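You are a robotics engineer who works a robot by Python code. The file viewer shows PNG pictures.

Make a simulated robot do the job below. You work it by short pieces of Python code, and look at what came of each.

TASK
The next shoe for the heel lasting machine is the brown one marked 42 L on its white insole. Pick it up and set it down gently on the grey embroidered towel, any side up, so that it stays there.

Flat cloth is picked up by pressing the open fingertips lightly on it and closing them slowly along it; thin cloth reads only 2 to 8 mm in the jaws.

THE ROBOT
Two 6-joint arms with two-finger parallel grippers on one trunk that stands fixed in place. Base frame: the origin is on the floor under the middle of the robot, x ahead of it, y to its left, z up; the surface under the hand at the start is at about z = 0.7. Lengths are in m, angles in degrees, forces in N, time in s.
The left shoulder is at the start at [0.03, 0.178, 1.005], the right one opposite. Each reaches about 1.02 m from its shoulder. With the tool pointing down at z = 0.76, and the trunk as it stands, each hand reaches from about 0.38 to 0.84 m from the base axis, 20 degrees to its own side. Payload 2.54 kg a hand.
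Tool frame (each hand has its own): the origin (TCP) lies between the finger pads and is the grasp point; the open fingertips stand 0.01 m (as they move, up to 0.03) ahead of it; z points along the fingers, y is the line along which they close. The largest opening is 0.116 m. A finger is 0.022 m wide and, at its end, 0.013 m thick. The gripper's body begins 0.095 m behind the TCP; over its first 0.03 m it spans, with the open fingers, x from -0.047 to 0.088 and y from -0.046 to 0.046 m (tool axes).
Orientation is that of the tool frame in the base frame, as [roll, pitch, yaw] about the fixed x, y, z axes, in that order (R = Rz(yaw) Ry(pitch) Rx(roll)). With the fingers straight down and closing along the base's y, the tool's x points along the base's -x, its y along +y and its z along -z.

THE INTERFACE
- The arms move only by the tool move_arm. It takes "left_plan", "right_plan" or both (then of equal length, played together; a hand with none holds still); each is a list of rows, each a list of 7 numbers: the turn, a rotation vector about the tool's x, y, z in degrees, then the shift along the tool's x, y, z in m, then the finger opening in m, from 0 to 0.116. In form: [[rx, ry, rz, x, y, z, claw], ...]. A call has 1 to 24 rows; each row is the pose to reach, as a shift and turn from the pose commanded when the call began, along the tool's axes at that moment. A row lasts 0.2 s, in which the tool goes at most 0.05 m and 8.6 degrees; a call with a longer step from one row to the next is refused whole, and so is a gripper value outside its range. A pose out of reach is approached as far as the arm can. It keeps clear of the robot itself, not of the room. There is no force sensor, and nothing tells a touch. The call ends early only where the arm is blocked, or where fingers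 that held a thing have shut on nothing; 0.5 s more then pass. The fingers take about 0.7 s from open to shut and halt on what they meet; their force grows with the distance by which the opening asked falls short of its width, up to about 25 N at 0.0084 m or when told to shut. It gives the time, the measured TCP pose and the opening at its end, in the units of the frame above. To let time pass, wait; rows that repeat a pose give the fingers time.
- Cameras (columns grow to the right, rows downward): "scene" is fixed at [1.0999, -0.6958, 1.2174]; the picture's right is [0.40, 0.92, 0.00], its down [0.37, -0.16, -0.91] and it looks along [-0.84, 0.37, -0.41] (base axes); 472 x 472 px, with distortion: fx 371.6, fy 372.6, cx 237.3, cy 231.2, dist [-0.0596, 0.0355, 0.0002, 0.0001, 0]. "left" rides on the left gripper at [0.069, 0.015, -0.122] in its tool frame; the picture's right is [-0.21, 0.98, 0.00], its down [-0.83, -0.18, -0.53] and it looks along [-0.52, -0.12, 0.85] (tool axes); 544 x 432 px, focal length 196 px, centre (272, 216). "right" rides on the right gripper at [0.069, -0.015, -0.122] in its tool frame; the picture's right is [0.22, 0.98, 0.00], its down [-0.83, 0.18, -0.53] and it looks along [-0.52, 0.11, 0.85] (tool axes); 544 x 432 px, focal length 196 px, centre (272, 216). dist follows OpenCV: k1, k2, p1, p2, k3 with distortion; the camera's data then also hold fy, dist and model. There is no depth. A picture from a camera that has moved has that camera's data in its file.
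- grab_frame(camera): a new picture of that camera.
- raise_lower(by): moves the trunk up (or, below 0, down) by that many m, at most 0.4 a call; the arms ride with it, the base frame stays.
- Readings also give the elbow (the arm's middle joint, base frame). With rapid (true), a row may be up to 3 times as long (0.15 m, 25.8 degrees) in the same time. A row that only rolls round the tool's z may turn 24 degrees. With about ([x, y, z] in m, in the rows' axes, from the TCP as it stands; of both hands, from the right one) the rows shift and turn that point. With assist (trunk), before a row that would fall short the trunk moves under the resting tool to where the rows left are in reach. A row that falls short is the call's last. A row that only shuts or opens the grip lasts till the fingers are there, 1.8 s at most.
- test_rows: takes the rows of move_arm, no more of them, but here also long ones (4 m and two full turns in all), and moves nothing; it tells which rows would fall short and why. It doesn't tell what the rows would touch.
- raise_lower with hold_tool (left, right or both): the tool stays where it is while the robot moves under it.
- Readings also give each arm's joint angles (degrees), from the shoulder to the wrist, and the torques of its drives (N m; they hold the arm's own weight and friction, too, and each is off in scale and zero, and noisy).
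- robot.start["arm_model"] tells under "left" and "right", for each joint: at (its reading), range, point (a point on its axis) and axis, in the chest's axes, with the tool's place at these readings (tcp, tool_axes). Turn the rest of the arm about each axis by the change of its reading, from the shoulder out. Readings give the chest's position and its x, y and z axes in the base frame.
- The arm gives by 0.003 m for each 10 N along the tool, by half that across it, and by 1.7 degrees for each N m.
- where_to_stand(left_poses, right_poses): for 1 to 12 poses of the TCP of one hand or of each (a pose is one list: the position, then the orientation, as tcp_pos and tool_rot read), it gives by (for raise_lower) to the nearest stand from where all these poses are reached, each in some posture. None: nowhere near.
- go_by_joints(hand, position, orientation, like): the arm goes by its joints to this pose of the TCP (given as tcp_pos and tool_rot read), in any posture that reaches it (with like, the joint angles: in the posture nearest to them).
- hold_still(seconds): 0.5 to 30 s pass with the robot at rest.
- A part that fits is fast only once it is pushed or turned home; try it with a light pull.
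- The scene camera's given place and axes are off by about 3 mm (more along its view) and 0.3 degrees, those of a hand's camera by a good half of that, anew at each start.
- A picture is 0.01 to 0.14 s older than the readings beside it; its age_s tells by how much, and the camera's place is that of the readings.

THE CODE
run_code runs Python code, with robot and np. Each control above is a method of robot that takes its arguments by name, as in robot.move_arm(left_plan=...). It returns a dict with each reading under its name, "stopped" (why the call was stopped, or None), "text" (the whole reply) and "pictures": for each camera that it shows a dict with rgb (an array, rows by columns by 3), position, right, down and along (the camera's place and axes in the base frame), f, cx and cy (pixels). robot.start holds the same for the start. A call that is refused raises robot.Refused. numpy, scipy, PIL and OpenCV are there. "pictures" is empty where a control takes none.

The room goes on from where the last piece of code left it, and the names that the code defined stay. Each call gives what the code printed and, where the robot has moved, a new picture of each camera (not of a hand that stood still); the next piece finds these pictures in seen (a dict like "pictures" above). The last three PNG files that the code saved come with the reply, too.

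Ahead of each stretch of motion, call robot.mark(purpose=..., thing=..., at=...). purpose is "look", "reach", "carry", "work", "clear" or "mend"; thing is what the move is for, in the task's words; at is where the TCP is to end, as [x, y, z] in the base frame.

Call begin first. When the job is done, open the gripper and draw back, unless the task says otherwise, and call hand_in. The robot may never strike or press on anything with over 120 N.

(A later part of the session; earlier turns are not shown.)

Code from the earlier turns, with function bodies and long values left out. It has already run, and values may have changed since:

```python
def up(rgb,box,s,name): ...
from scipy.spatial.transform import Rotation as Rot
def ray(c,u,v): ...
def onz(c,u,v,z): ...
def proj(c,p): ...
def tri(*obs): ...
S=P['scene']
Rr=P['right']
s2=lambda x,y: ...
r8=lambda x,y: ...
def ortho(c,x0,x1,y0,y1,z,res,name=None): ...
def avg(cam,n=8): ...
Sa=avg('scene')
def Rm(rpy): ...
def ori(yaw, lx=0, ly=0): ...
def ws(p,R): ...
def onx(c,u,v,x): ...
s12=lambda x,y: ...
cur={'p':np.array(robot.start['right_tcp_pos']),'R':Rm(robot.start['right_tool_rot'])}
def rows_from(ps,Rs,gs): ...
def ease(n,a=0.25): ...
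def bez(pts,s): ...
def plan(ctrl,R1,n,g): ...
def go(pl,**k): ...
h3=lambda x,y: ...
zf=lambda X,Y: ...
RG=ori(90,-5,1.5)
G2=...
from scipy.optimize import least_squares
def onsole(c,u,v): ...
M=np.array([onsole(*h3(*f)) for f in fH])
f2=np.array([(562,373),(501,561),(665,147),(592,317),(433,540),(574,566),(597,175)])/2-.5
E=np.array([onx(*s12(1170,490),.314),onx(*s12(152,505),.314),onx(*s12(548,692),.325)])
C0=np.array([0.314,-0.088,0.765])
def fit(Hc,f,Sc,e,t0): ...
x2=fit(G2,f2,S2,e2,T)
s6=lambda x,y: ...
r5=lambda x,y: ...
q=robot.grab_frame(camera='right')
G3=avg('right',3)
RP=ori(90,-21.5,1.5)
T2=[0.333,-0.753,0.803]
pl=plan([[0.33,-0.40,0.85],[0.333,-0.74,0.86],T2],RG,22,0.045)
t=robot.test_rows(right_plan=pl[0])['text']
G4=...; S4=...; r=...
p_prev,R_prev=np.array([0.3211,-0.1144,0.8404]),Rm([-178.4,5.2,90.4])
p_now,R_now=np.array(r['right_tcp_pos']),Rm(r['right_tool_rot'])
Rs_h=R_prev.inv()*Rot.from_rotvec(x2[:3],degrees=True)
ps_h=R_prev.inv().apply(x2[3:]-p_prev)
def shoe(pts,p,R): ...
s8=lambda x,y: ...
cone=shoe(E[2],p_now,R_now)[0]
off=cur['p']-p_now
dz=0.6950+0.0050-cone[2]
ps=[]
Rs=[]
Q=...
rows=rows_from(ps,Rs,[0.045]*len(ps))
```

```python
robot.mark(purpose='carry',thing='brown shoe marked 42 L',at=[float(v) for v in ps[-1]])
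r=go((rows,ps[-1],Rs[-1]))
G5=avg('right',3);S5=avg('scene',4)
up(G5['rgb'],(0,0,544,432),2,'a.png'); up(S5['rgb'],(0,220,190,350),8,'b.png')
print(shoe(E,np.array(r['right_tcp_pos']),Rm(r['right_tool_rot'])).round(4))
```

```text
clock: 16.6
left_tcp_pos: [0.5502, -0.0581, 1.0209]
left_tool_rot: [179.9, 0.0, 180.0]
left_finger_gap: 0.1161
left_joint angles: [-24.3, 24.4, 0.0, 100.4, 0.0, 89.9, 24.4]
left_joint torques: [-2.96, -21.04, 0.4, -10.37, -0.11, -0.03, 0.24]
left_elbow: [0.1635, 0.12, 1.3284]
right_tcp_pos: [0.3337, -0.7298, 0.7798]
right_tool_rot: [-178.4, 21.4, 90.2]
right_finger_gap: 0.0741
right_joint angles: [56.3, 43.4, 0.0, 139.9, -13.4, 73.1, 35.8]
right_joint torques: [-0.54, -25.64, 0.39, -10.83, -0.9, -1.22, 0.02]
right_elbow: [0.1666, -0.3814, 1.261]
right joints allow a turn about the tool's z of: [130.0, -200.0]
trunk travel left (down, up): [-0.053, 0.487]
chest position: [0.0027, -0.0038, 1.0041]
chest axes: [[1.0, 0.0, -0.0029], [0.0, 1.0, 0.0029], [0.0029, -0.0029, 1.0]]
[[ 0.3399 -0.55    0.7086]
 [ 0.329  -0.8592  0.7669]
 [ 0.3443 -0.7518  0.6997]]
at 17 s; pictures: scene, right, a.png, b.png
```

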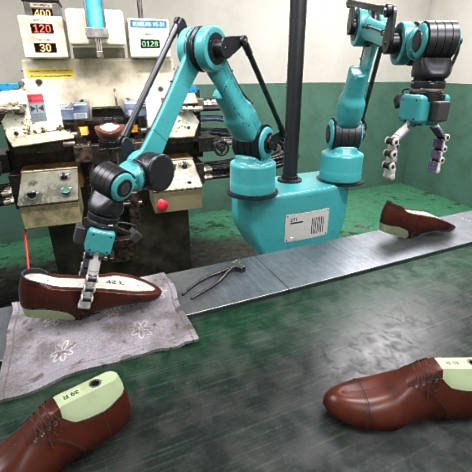

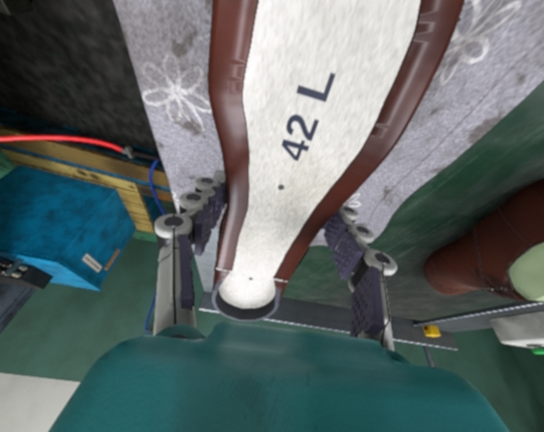

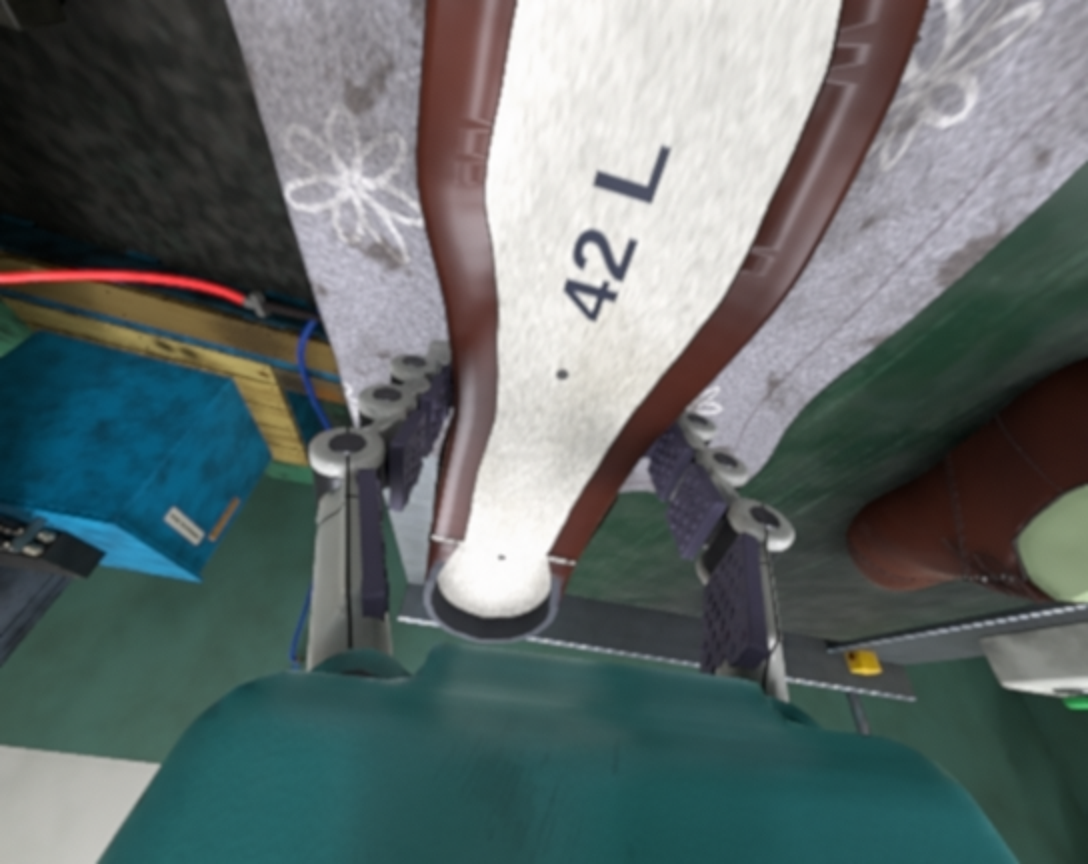

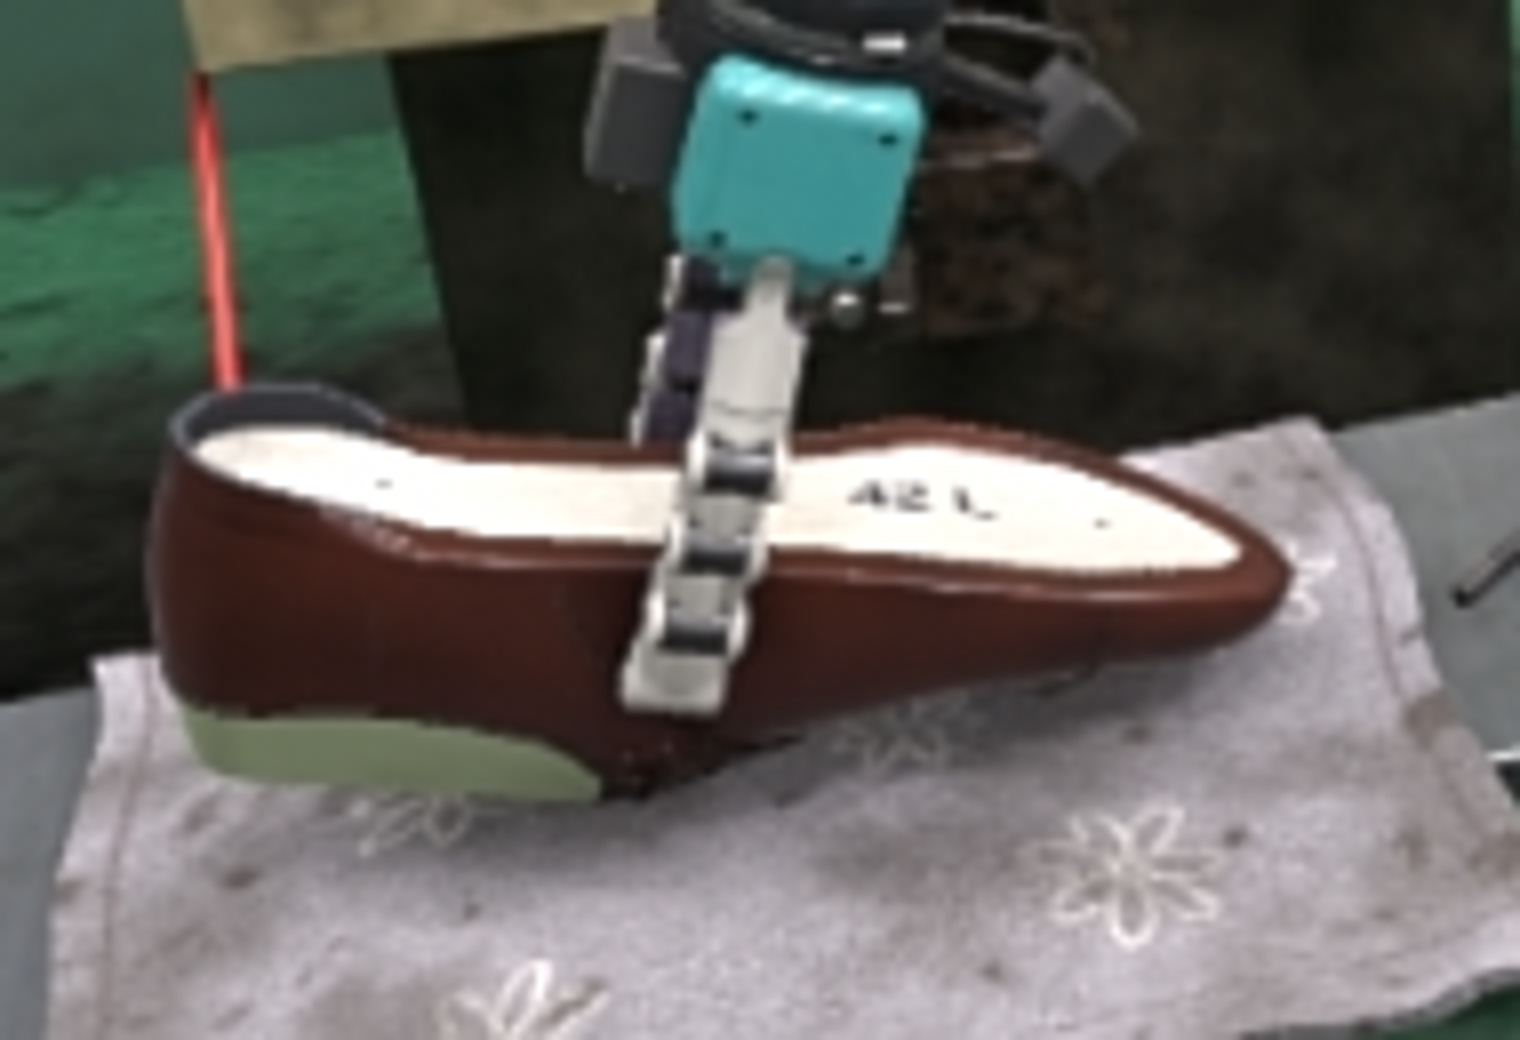

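```python
g5=lambda x,y:(G5,x/2-.5,y/2-.5); g4=lambda x,y:(G4,x/2-.5,y/2-.5)
print('flower A',tri(r5(572,190),g5(349,183)),tri(s6(590,225),g5(349,183)))
print('flower B',tri(r5(858,835),g5(927,80)),tri(s6(846,446),g5(927,80)))
print('seam',tri((Rr,402.5,96),h3(614,632)),tri((Rr,351.5,200),h3(929,704)),tri((S,866/3-.5,868/3-.5),h3(929,704)),tri((S,772/3-.5,767/3-.5),h3(614,632)))
f5=np.array([(562,374),(501,557.5),(667,149),(592,319),(433,537),(574,563),(597,177)])/2-.5
s8b=lambda x,y:np.array([x/8-.5,220+y/8-.5])
t3=onz(S4,20+843/8-.5,220+368/8-.5,0.0)
o,d=ray(S4,20+843/8-.5,220+368/8-.5); t3=o+d*(0.3365-o[0])/d[0]; print('toe tack hover',t3)
t3m=Rs_h.inv().apply(R_now.inv().apply(t3-p_now)-ps_h)+C0
for nm,Hc,f,Sc,e in [('hover',G4,f2,S4,np.array([s8b(103+160,487),s8b(843+160,368)])),('down',G5,f5,S5,np.array([s8b(383,483),s8b(1101,522)]))]:
    EE=np.array([M[1],t3m])
    def res(x):
        R=Rot.from_rotvec(x[:3],degrees=True)
        return np.r_[(proj(Hc,R.apply(M-C0)+x[3:])-f).ravel(),0.7*(proj(Sc,R.apply(EE-C0)+x[3:])-e).ravel()]
    s=least_squares(res,np.r_[0,0,0,0.33,-0.74,0.78],x_scale=[1,1,1,.002,.002,.002]);x=s.x
    print(nm,x.round(4),np.sqrt(np.mean(s.fun**2)).round(2),(Rot.from_rotvec(x[:3],degrees=True).apply(E-C0)+x[3:]).round(4).tolist())
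```

```text
flower A (array([ 0.2383, -0.7035,  0.6993]), [0.0007, 0.0007]) (array([ 0.2385, -0.703 ,  0.6986]), [0.0015, 0.0015])
flower B (array([ 0.4172, -0.6294,  0.7066]), [0.002, 0.002]) (array([ 0.4253, -0.6298,  0.6971]), [0.001, 0.001])
seam (array([ 0.2135, -0.2534,  0.7006]), [0.0006, 0.0006]) (array([ 0.4104, -0.2538,  0.7027]), [0.001, 0.001]) (array([ 0.4148, -0.2555,  0.6977]), [0.0029, 0.0029]) (array([ 0.2184, -0.2482,  0.7008]), [0.0051, 0.0051])
toe tack hover [ 0.3365     -0.63492573  0.80954007]
hover [16.1049 -0.2149 -1.8796  0.3335 -0.7525  0.7951] 0.82 [[0.3398, -0.5612, 0.7873], [0.3295, -0.8744, 0.7572], [0.3444, -0.7526, 0.7226]]
down [ 1.2275 -0.5001 -1.9434  0.3329 -0.7304  0.7703] 0.87 [[0.3396, -0.5475, 0.7137], [0.3286, -0.8579, 0.765], [0.3439, -0.7491, 0.7003]]
at 17 s; pictures: none, as the robot has not moved
```

```python
piv=np.array([0.333,-0.750,0.698])
ps=[];Rs=[]
for f in (0.6,1.0):
    Q=Rot.from_euler('x',-1.5*f,degrees=True)
    ps.append(piv+Q.apply(cur['p']-piv)+[0,-0.0005*f,-0.0018*f]); Rs.append(Q*cur['R'])
robot.mark(purpose='carry',thing='brown shoe marked 42 L',at=[float(v) for v in ps[-1]])
r=go((rows_from(ps,Rs,[0.045]*2),ps[-1],Rs[-1]))
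robot.mark(purpose='clear',thing='brown shoe marked 42 L',at=[float(v) for v in ps[-1]])
r=go(([[0,0,0,0,0,0,g] for g in (0.072,0.079,0.09)],cur['p'],cur['R']))
G6=avg('right',3);S6=avg('scene',4)
up(G6['rgb'],(0,0,544,432),2,'a.png'); up(S6['rgb'],(0,220,190,350),8,'b.png')
```

```text
clock: 17.3
left_tcp_pos: [0.5502, -0.0581, 1.0209]
left_tool_rot: [179.9, 0.0, 180.0]
left_finger_gap: 0.1161
left_joint angles: [-24.3, 24.4, 0.0, 100.4, 0.0, 89.9, 24.4]
left_joint torques: [-2.79, -20.88, 0.19, -10.49, -0.13, -0.05, 0.28]
left_elbow: [0.1635, 0.12, 1.3284]
right_tcp_pos: [0.3336, -0.7284, 0.7786]
right_tool_rot: [-178.6, 22.9, 90.3]
right_finger_gap: 0.0741
right_joint angles: [55.8, 43.2, 0.0, 141.3, -14.5, 71.8, 36.7]
right_joint torques: [-0.7, -25.76, 0.52, -11.03, -1.0, -1.37, -0.02]
right_elbow: [0.1665, -0.3775, 1.2629]
right joints allow a turn about the tool's z of: [130.0, -210.0]
trunk travel left (down, up): [-0.053, 0.487]
chest position: [0.0027, -0.0038, 1.0041]
chest axes: [[1.0, 0.0, -0.0029], [0.0, 1.0, 0.0029], [0.0029, -0.0029, 1.0]]
clock: 18.3
left_tcp_pos: [0.55, -0.0577, 1.021]
left_tool_rot: [-180.0, 0.0, 180.0]
left_finger_gap: 0.1161
left_joint angles: [-24.3, 24.4, 0.0, 100.4, -0.1, 89.9, 24.4]
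left_joint torques: [-2.75, -21.34, 0.51, -10.7, -0.1, -0.02, 0.26]
left_elbow: [0.1626, 0.1199, 1.3286]
right_tcp_pos: [0.3331, -0.7267, 0.7789]
right_tool_rot: [-178.5, 23.0, 90.2]
right_finger_gap: 0.0896
right_joint angles: [55.8, 43.3, 0.0, 141.4, -14.6, 71.9, 36.7]
right_joint torques: [-0.06, -22.98, 0.14, -9.27, -0.42, -0.6, -0.05]
right_elbow: [0.1659, -0.3787, 1.2649]
right joints allow a turn about the tool's z of: [130.0, -210.0]
trunk travel left (down, up): [-0.053, 0.487]
chest position: [0.0026, -0.0019, 1.0039]
chest axes: [[1.0, 0.0, -0.0025], [0.0, 1.0, 0.0021], [0.0025, -0.0021, 1.0]]
at 18 s; pictures: scene, right, a.png, b.png
```

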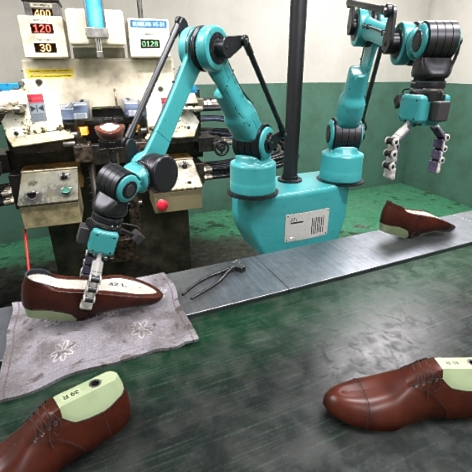

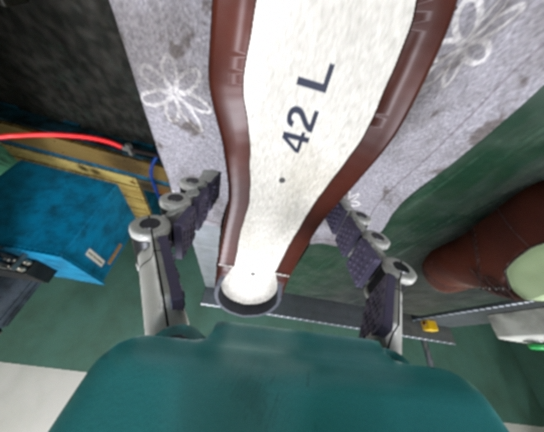

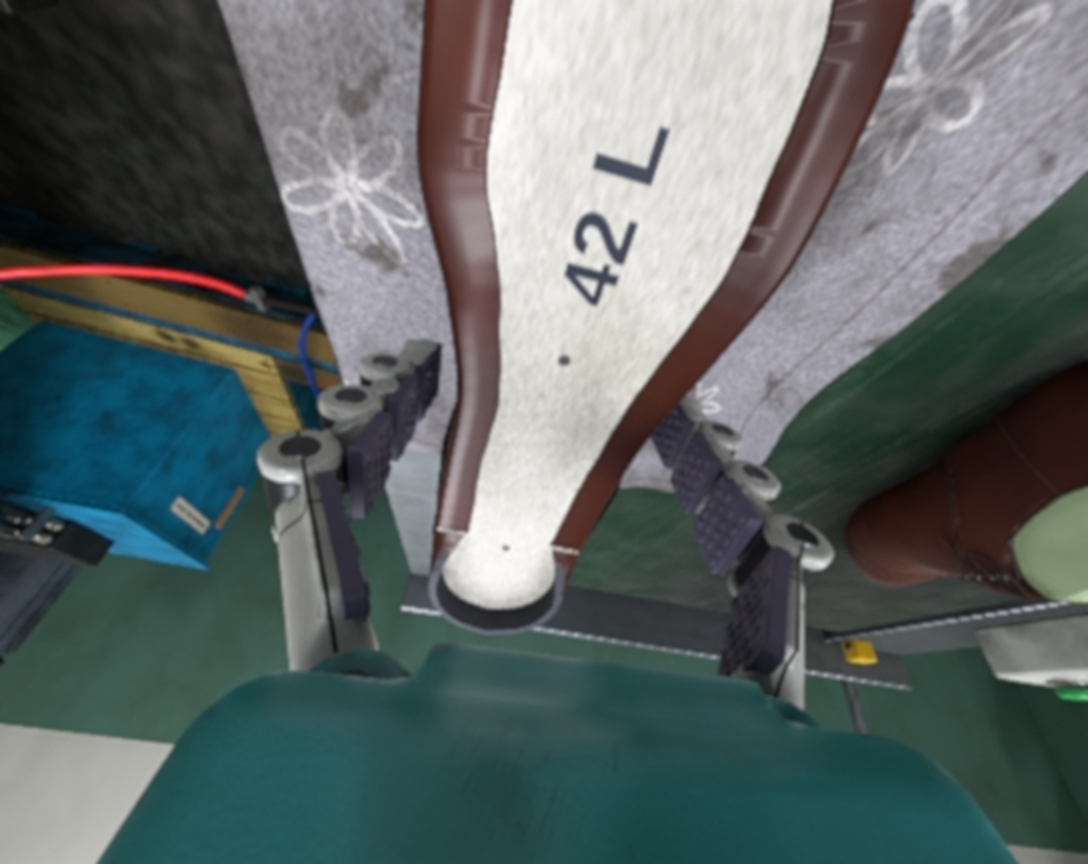

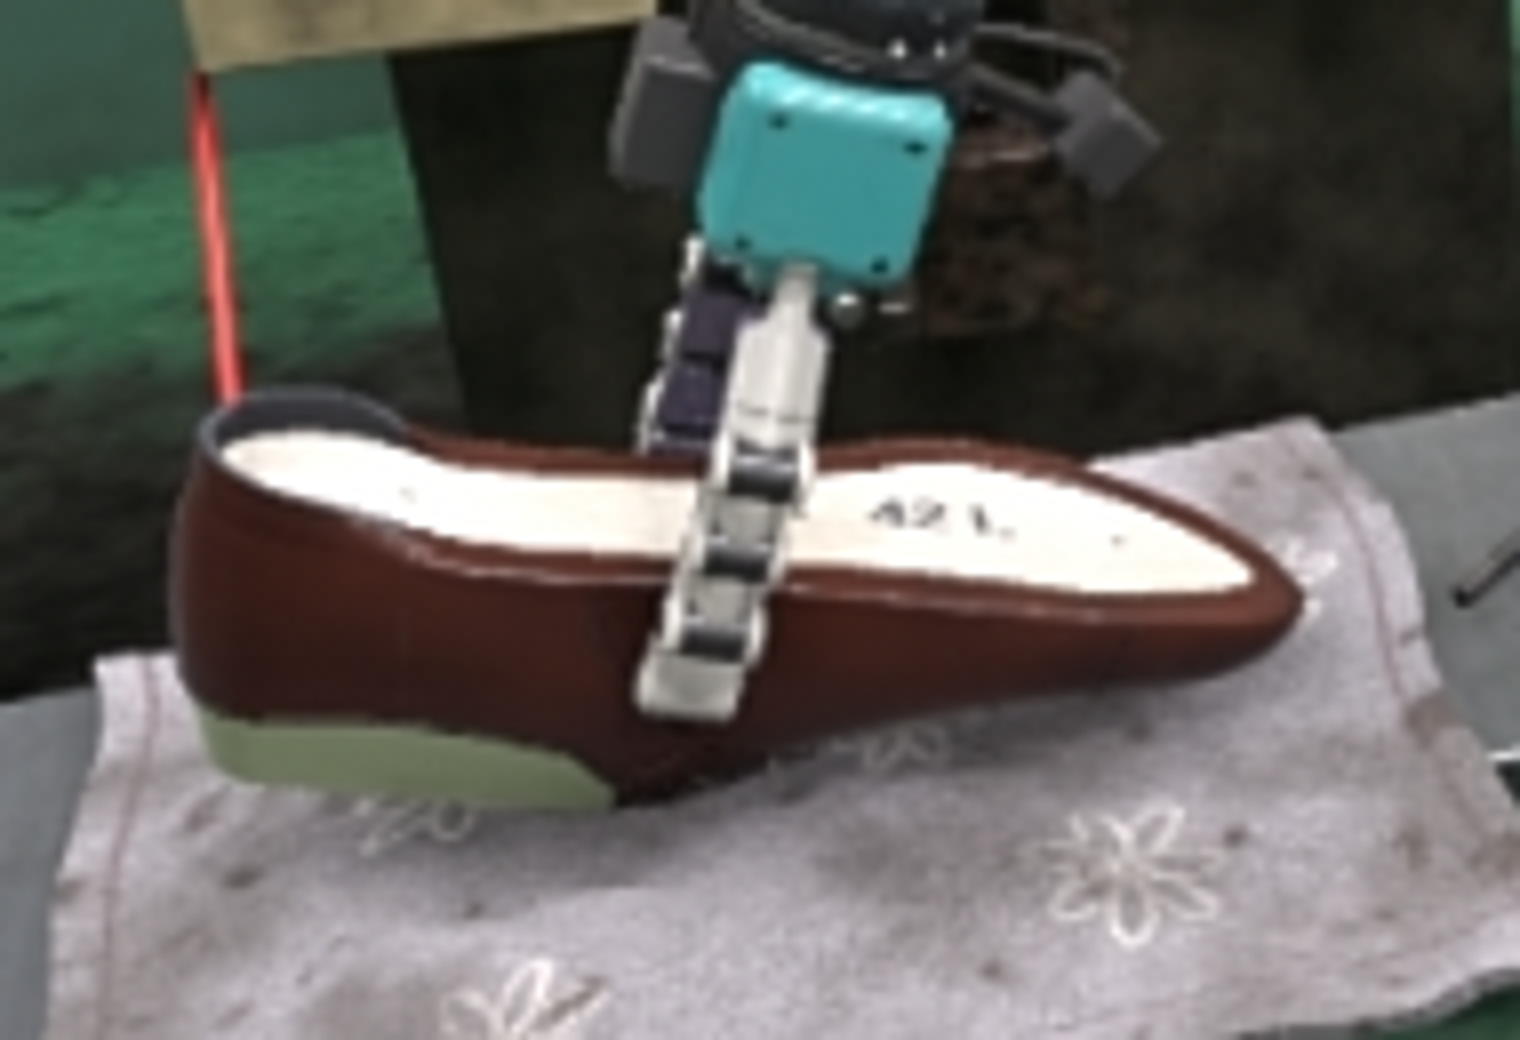

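```python
p0=cur['p'].copy()
T3=[0.333,-0.70,0.95]
pl=plan([p0+[0,0.015,0.07],T3],ori(90,-10,1.5),8,0.116)
rows=[[0,0,0,0,0,-0.002,0.116]]+pl[0]
t=robot.test_rows(right_plan=rows)['text'];print(t)
if 'every row' in t:
    robot.mark(purpose='clear',thing='brown shoe marked 42 L',at=T3)
    r=go((rows,pl[1],pl[2]))
    S7=avg('scene',4); up(S7['rgb'],(0,0,472,472),3,'a.png')
    d=np.abs(S7['rgb'].astype(int)-Sa['rgb']).clip(0,85).astype(np.uint8)*3; up(d,(0,0,472,472),2,'b.png')
    up(S7['rgb'],(0,220,190,350),8,'c.png')
```

```text
max step 0.0283 2.06
every row is in reach
clock: 20.6
left_tcp_pos: [0.5501, -0.0578, 1.021]
left_tool_rot: [-180.0, 0.0, 180.0]
left_finger_gap: 0.1161
left_joint angles: [-24.3, 24.5, 0.0, 100.4, -0.1, 89.9, 24.4]
left_joint torques: [-2.72, -21.51, 0.42, -10.61, -0.1, -0.04, 0.23]
left_elbow: [0.1626, 0.1199, 1.3286]
right_tcp_pos: [0.3343, -0.6998, 0.9539]
right_tool_rot: [-178.4, 10.2, 90.2]
right_finger_gap: 0.1157
right_joint angles: [57.1, 27.6, 0.0, 111.8, -6.9, 82.2, 33.3]
right_joint torques: [-0.67, -22.05, 0.14, -12.04, -0.21, -0.28, 0.01]
right_elbow: [0.1215, -0.3171, 1.317]
right joints allow a turn about the tool's z of: [140.0, -200.0]
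trunk travel left (down, up): [-0.053, 0.487]
chest position: [0.0026, -0.0018, 1.0039]
chest axes: [[1.0, 0.0, -0.0025], [0.0, 1.0, 0.002], [0.0025, -0.002, 1.0]]
at 21 s; pictures: scene, right, a.png, b.png, c.png
```

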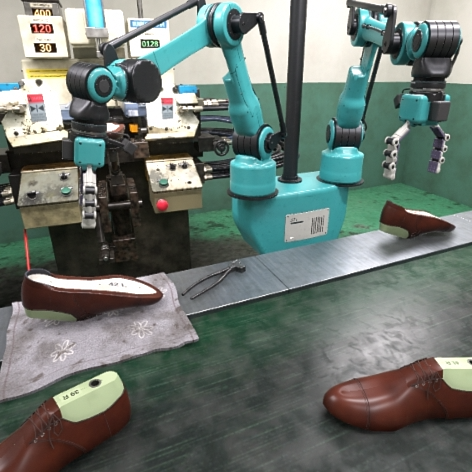

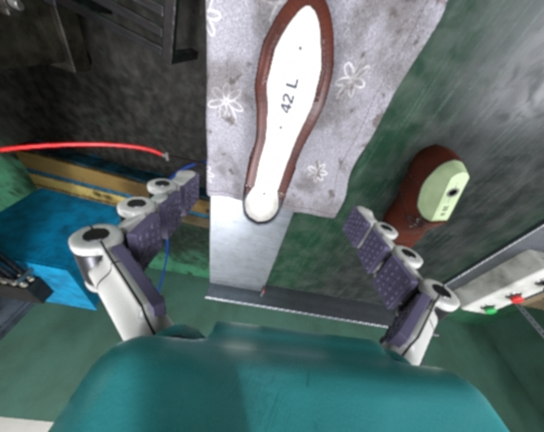

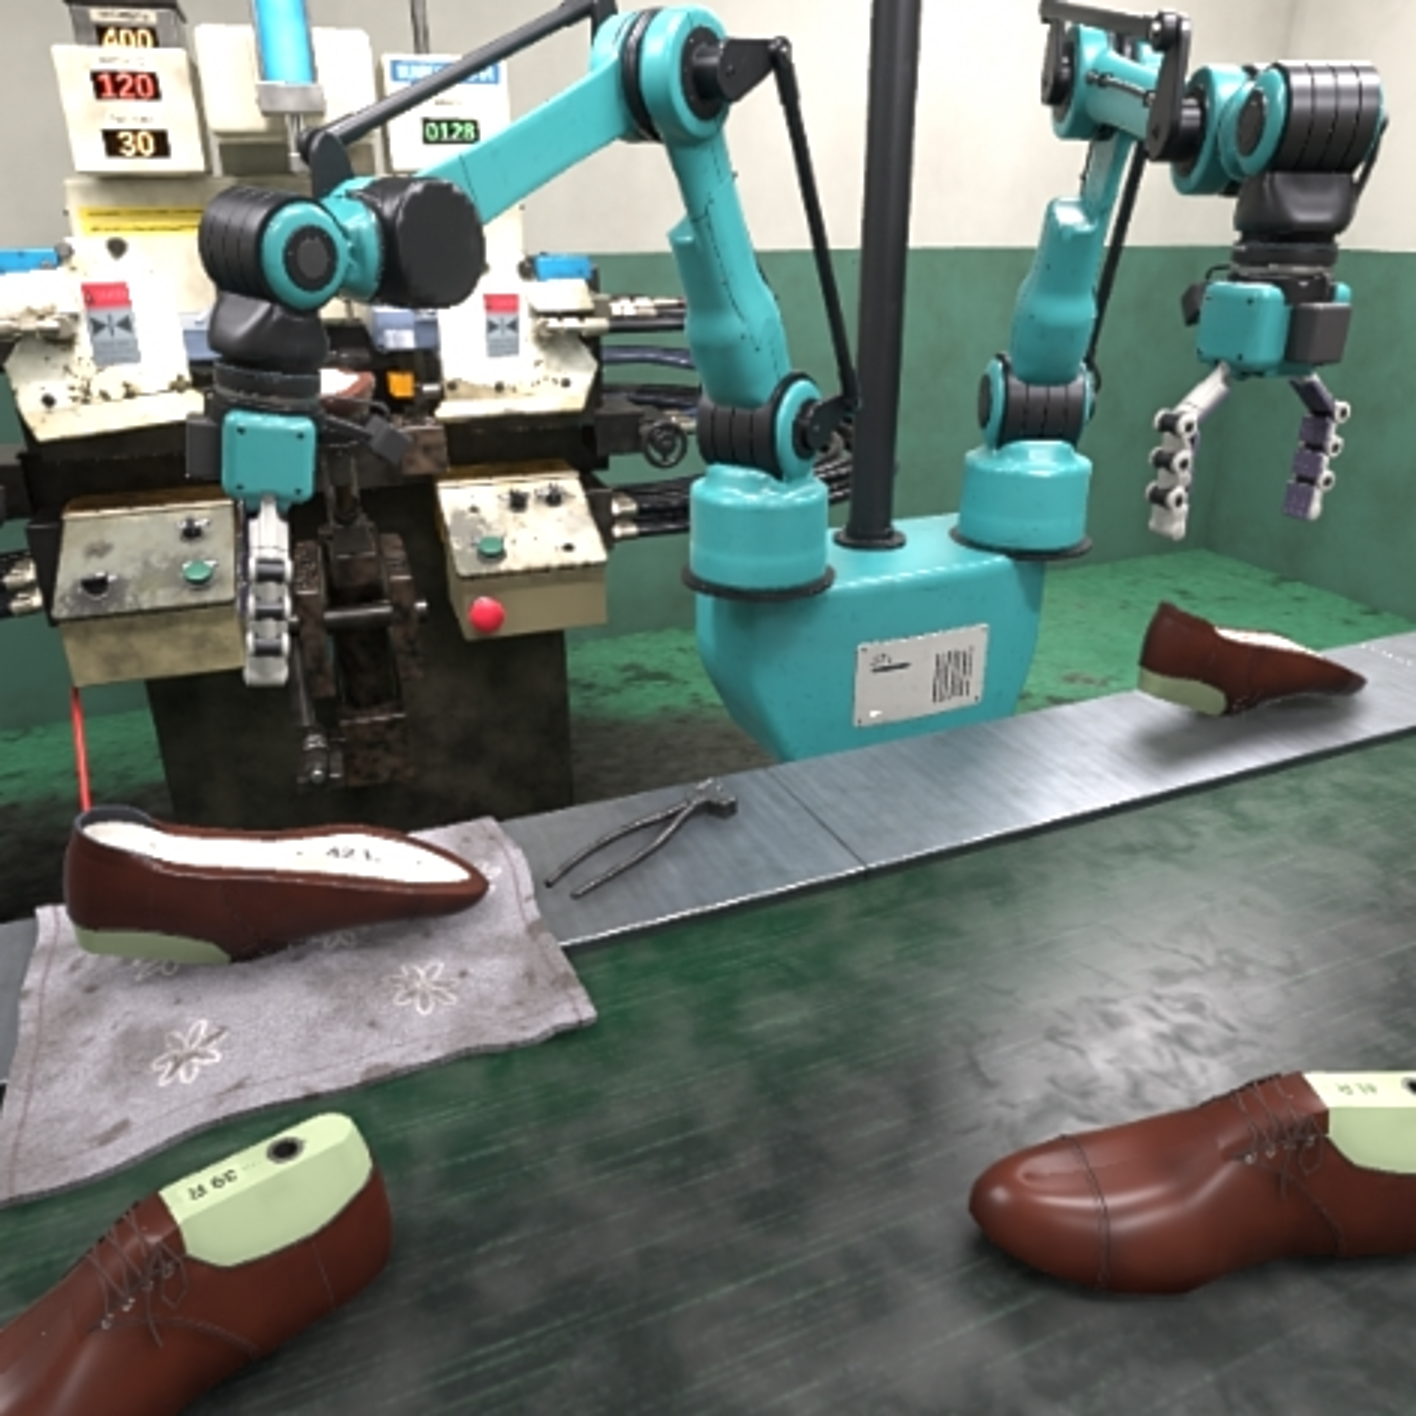

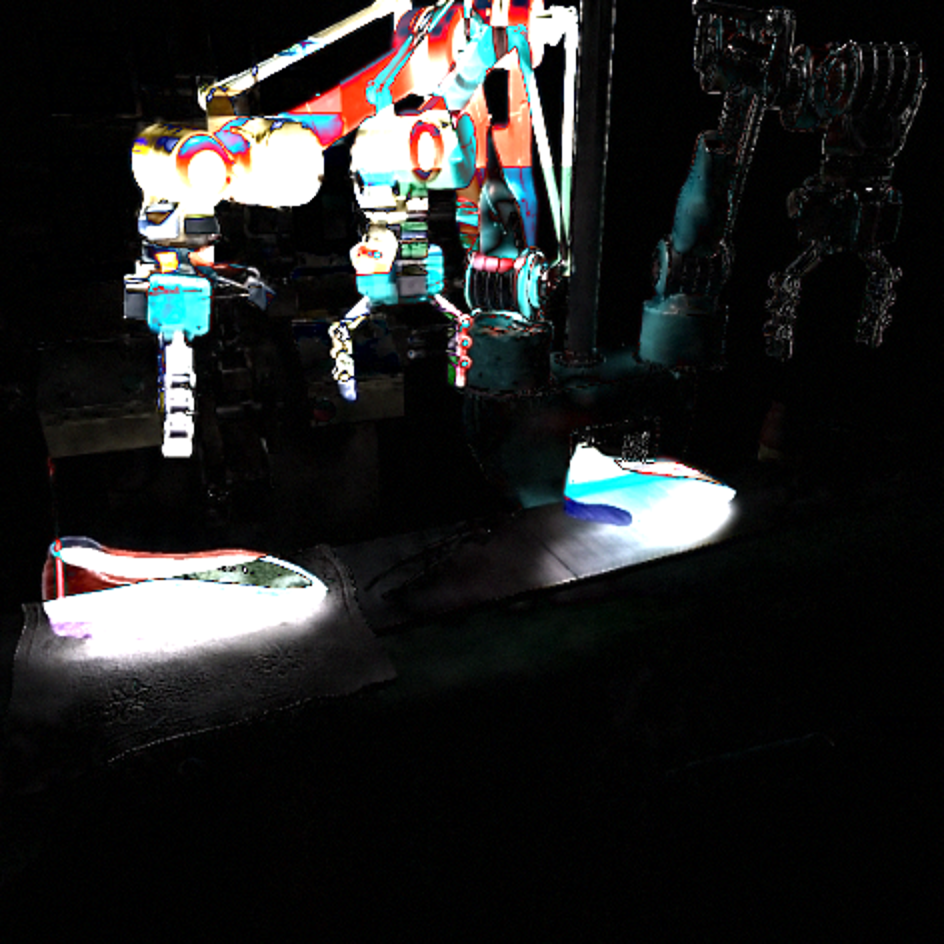

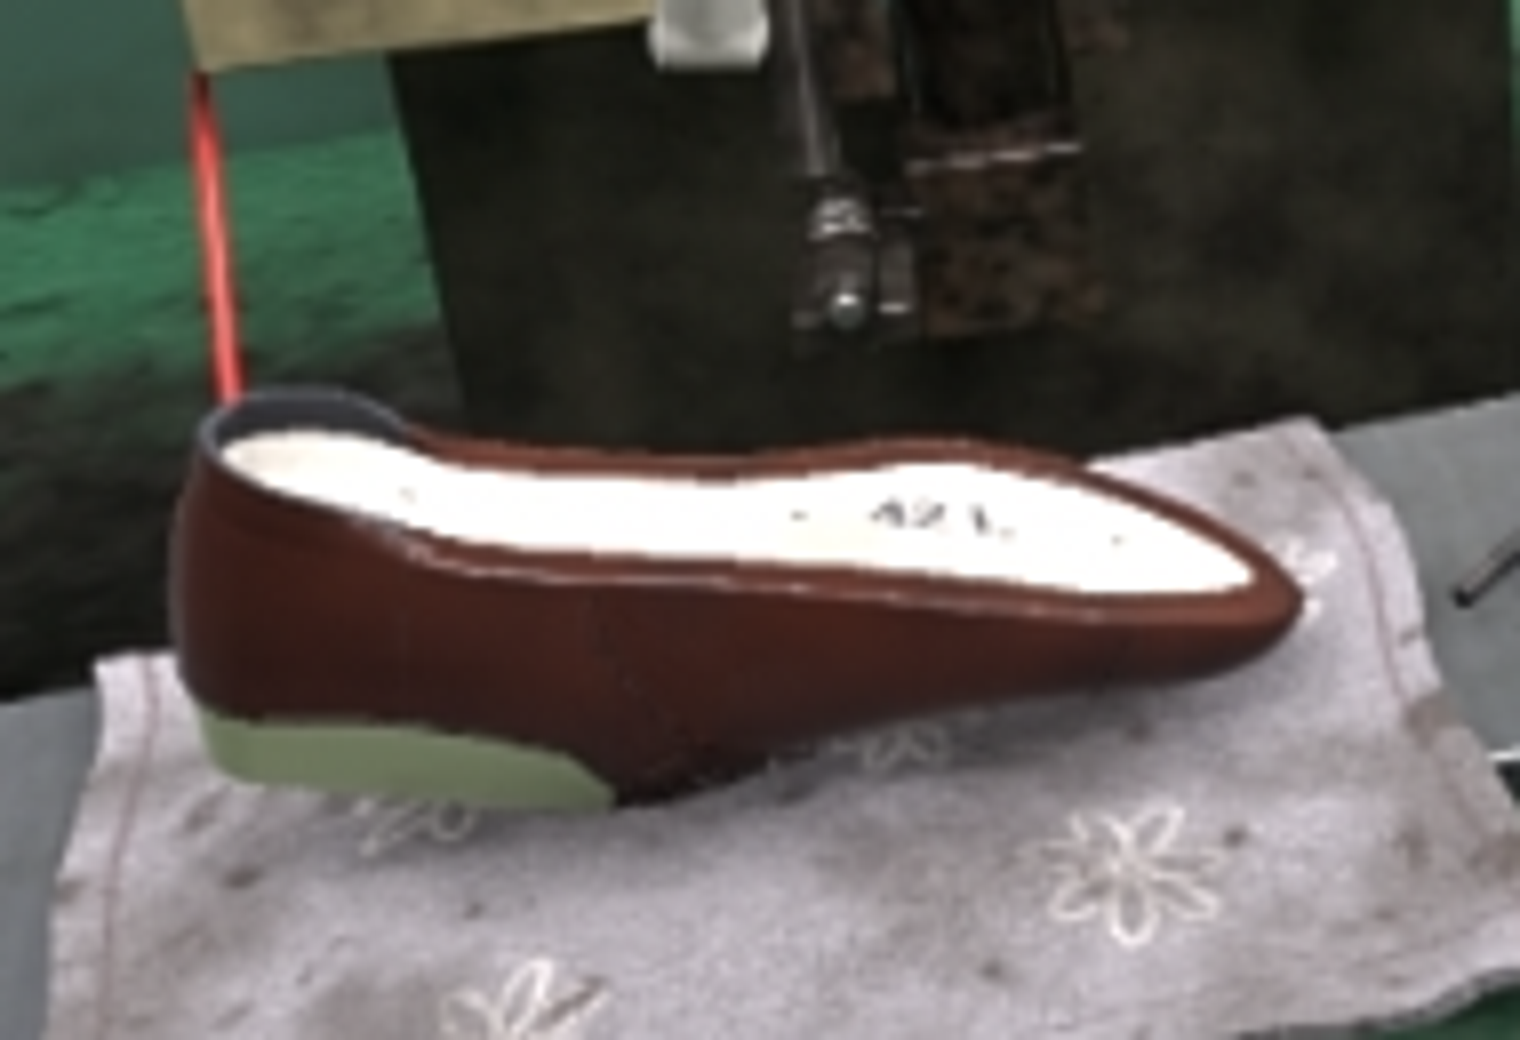

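Request:
hand_in()

```text
Handed in.
```

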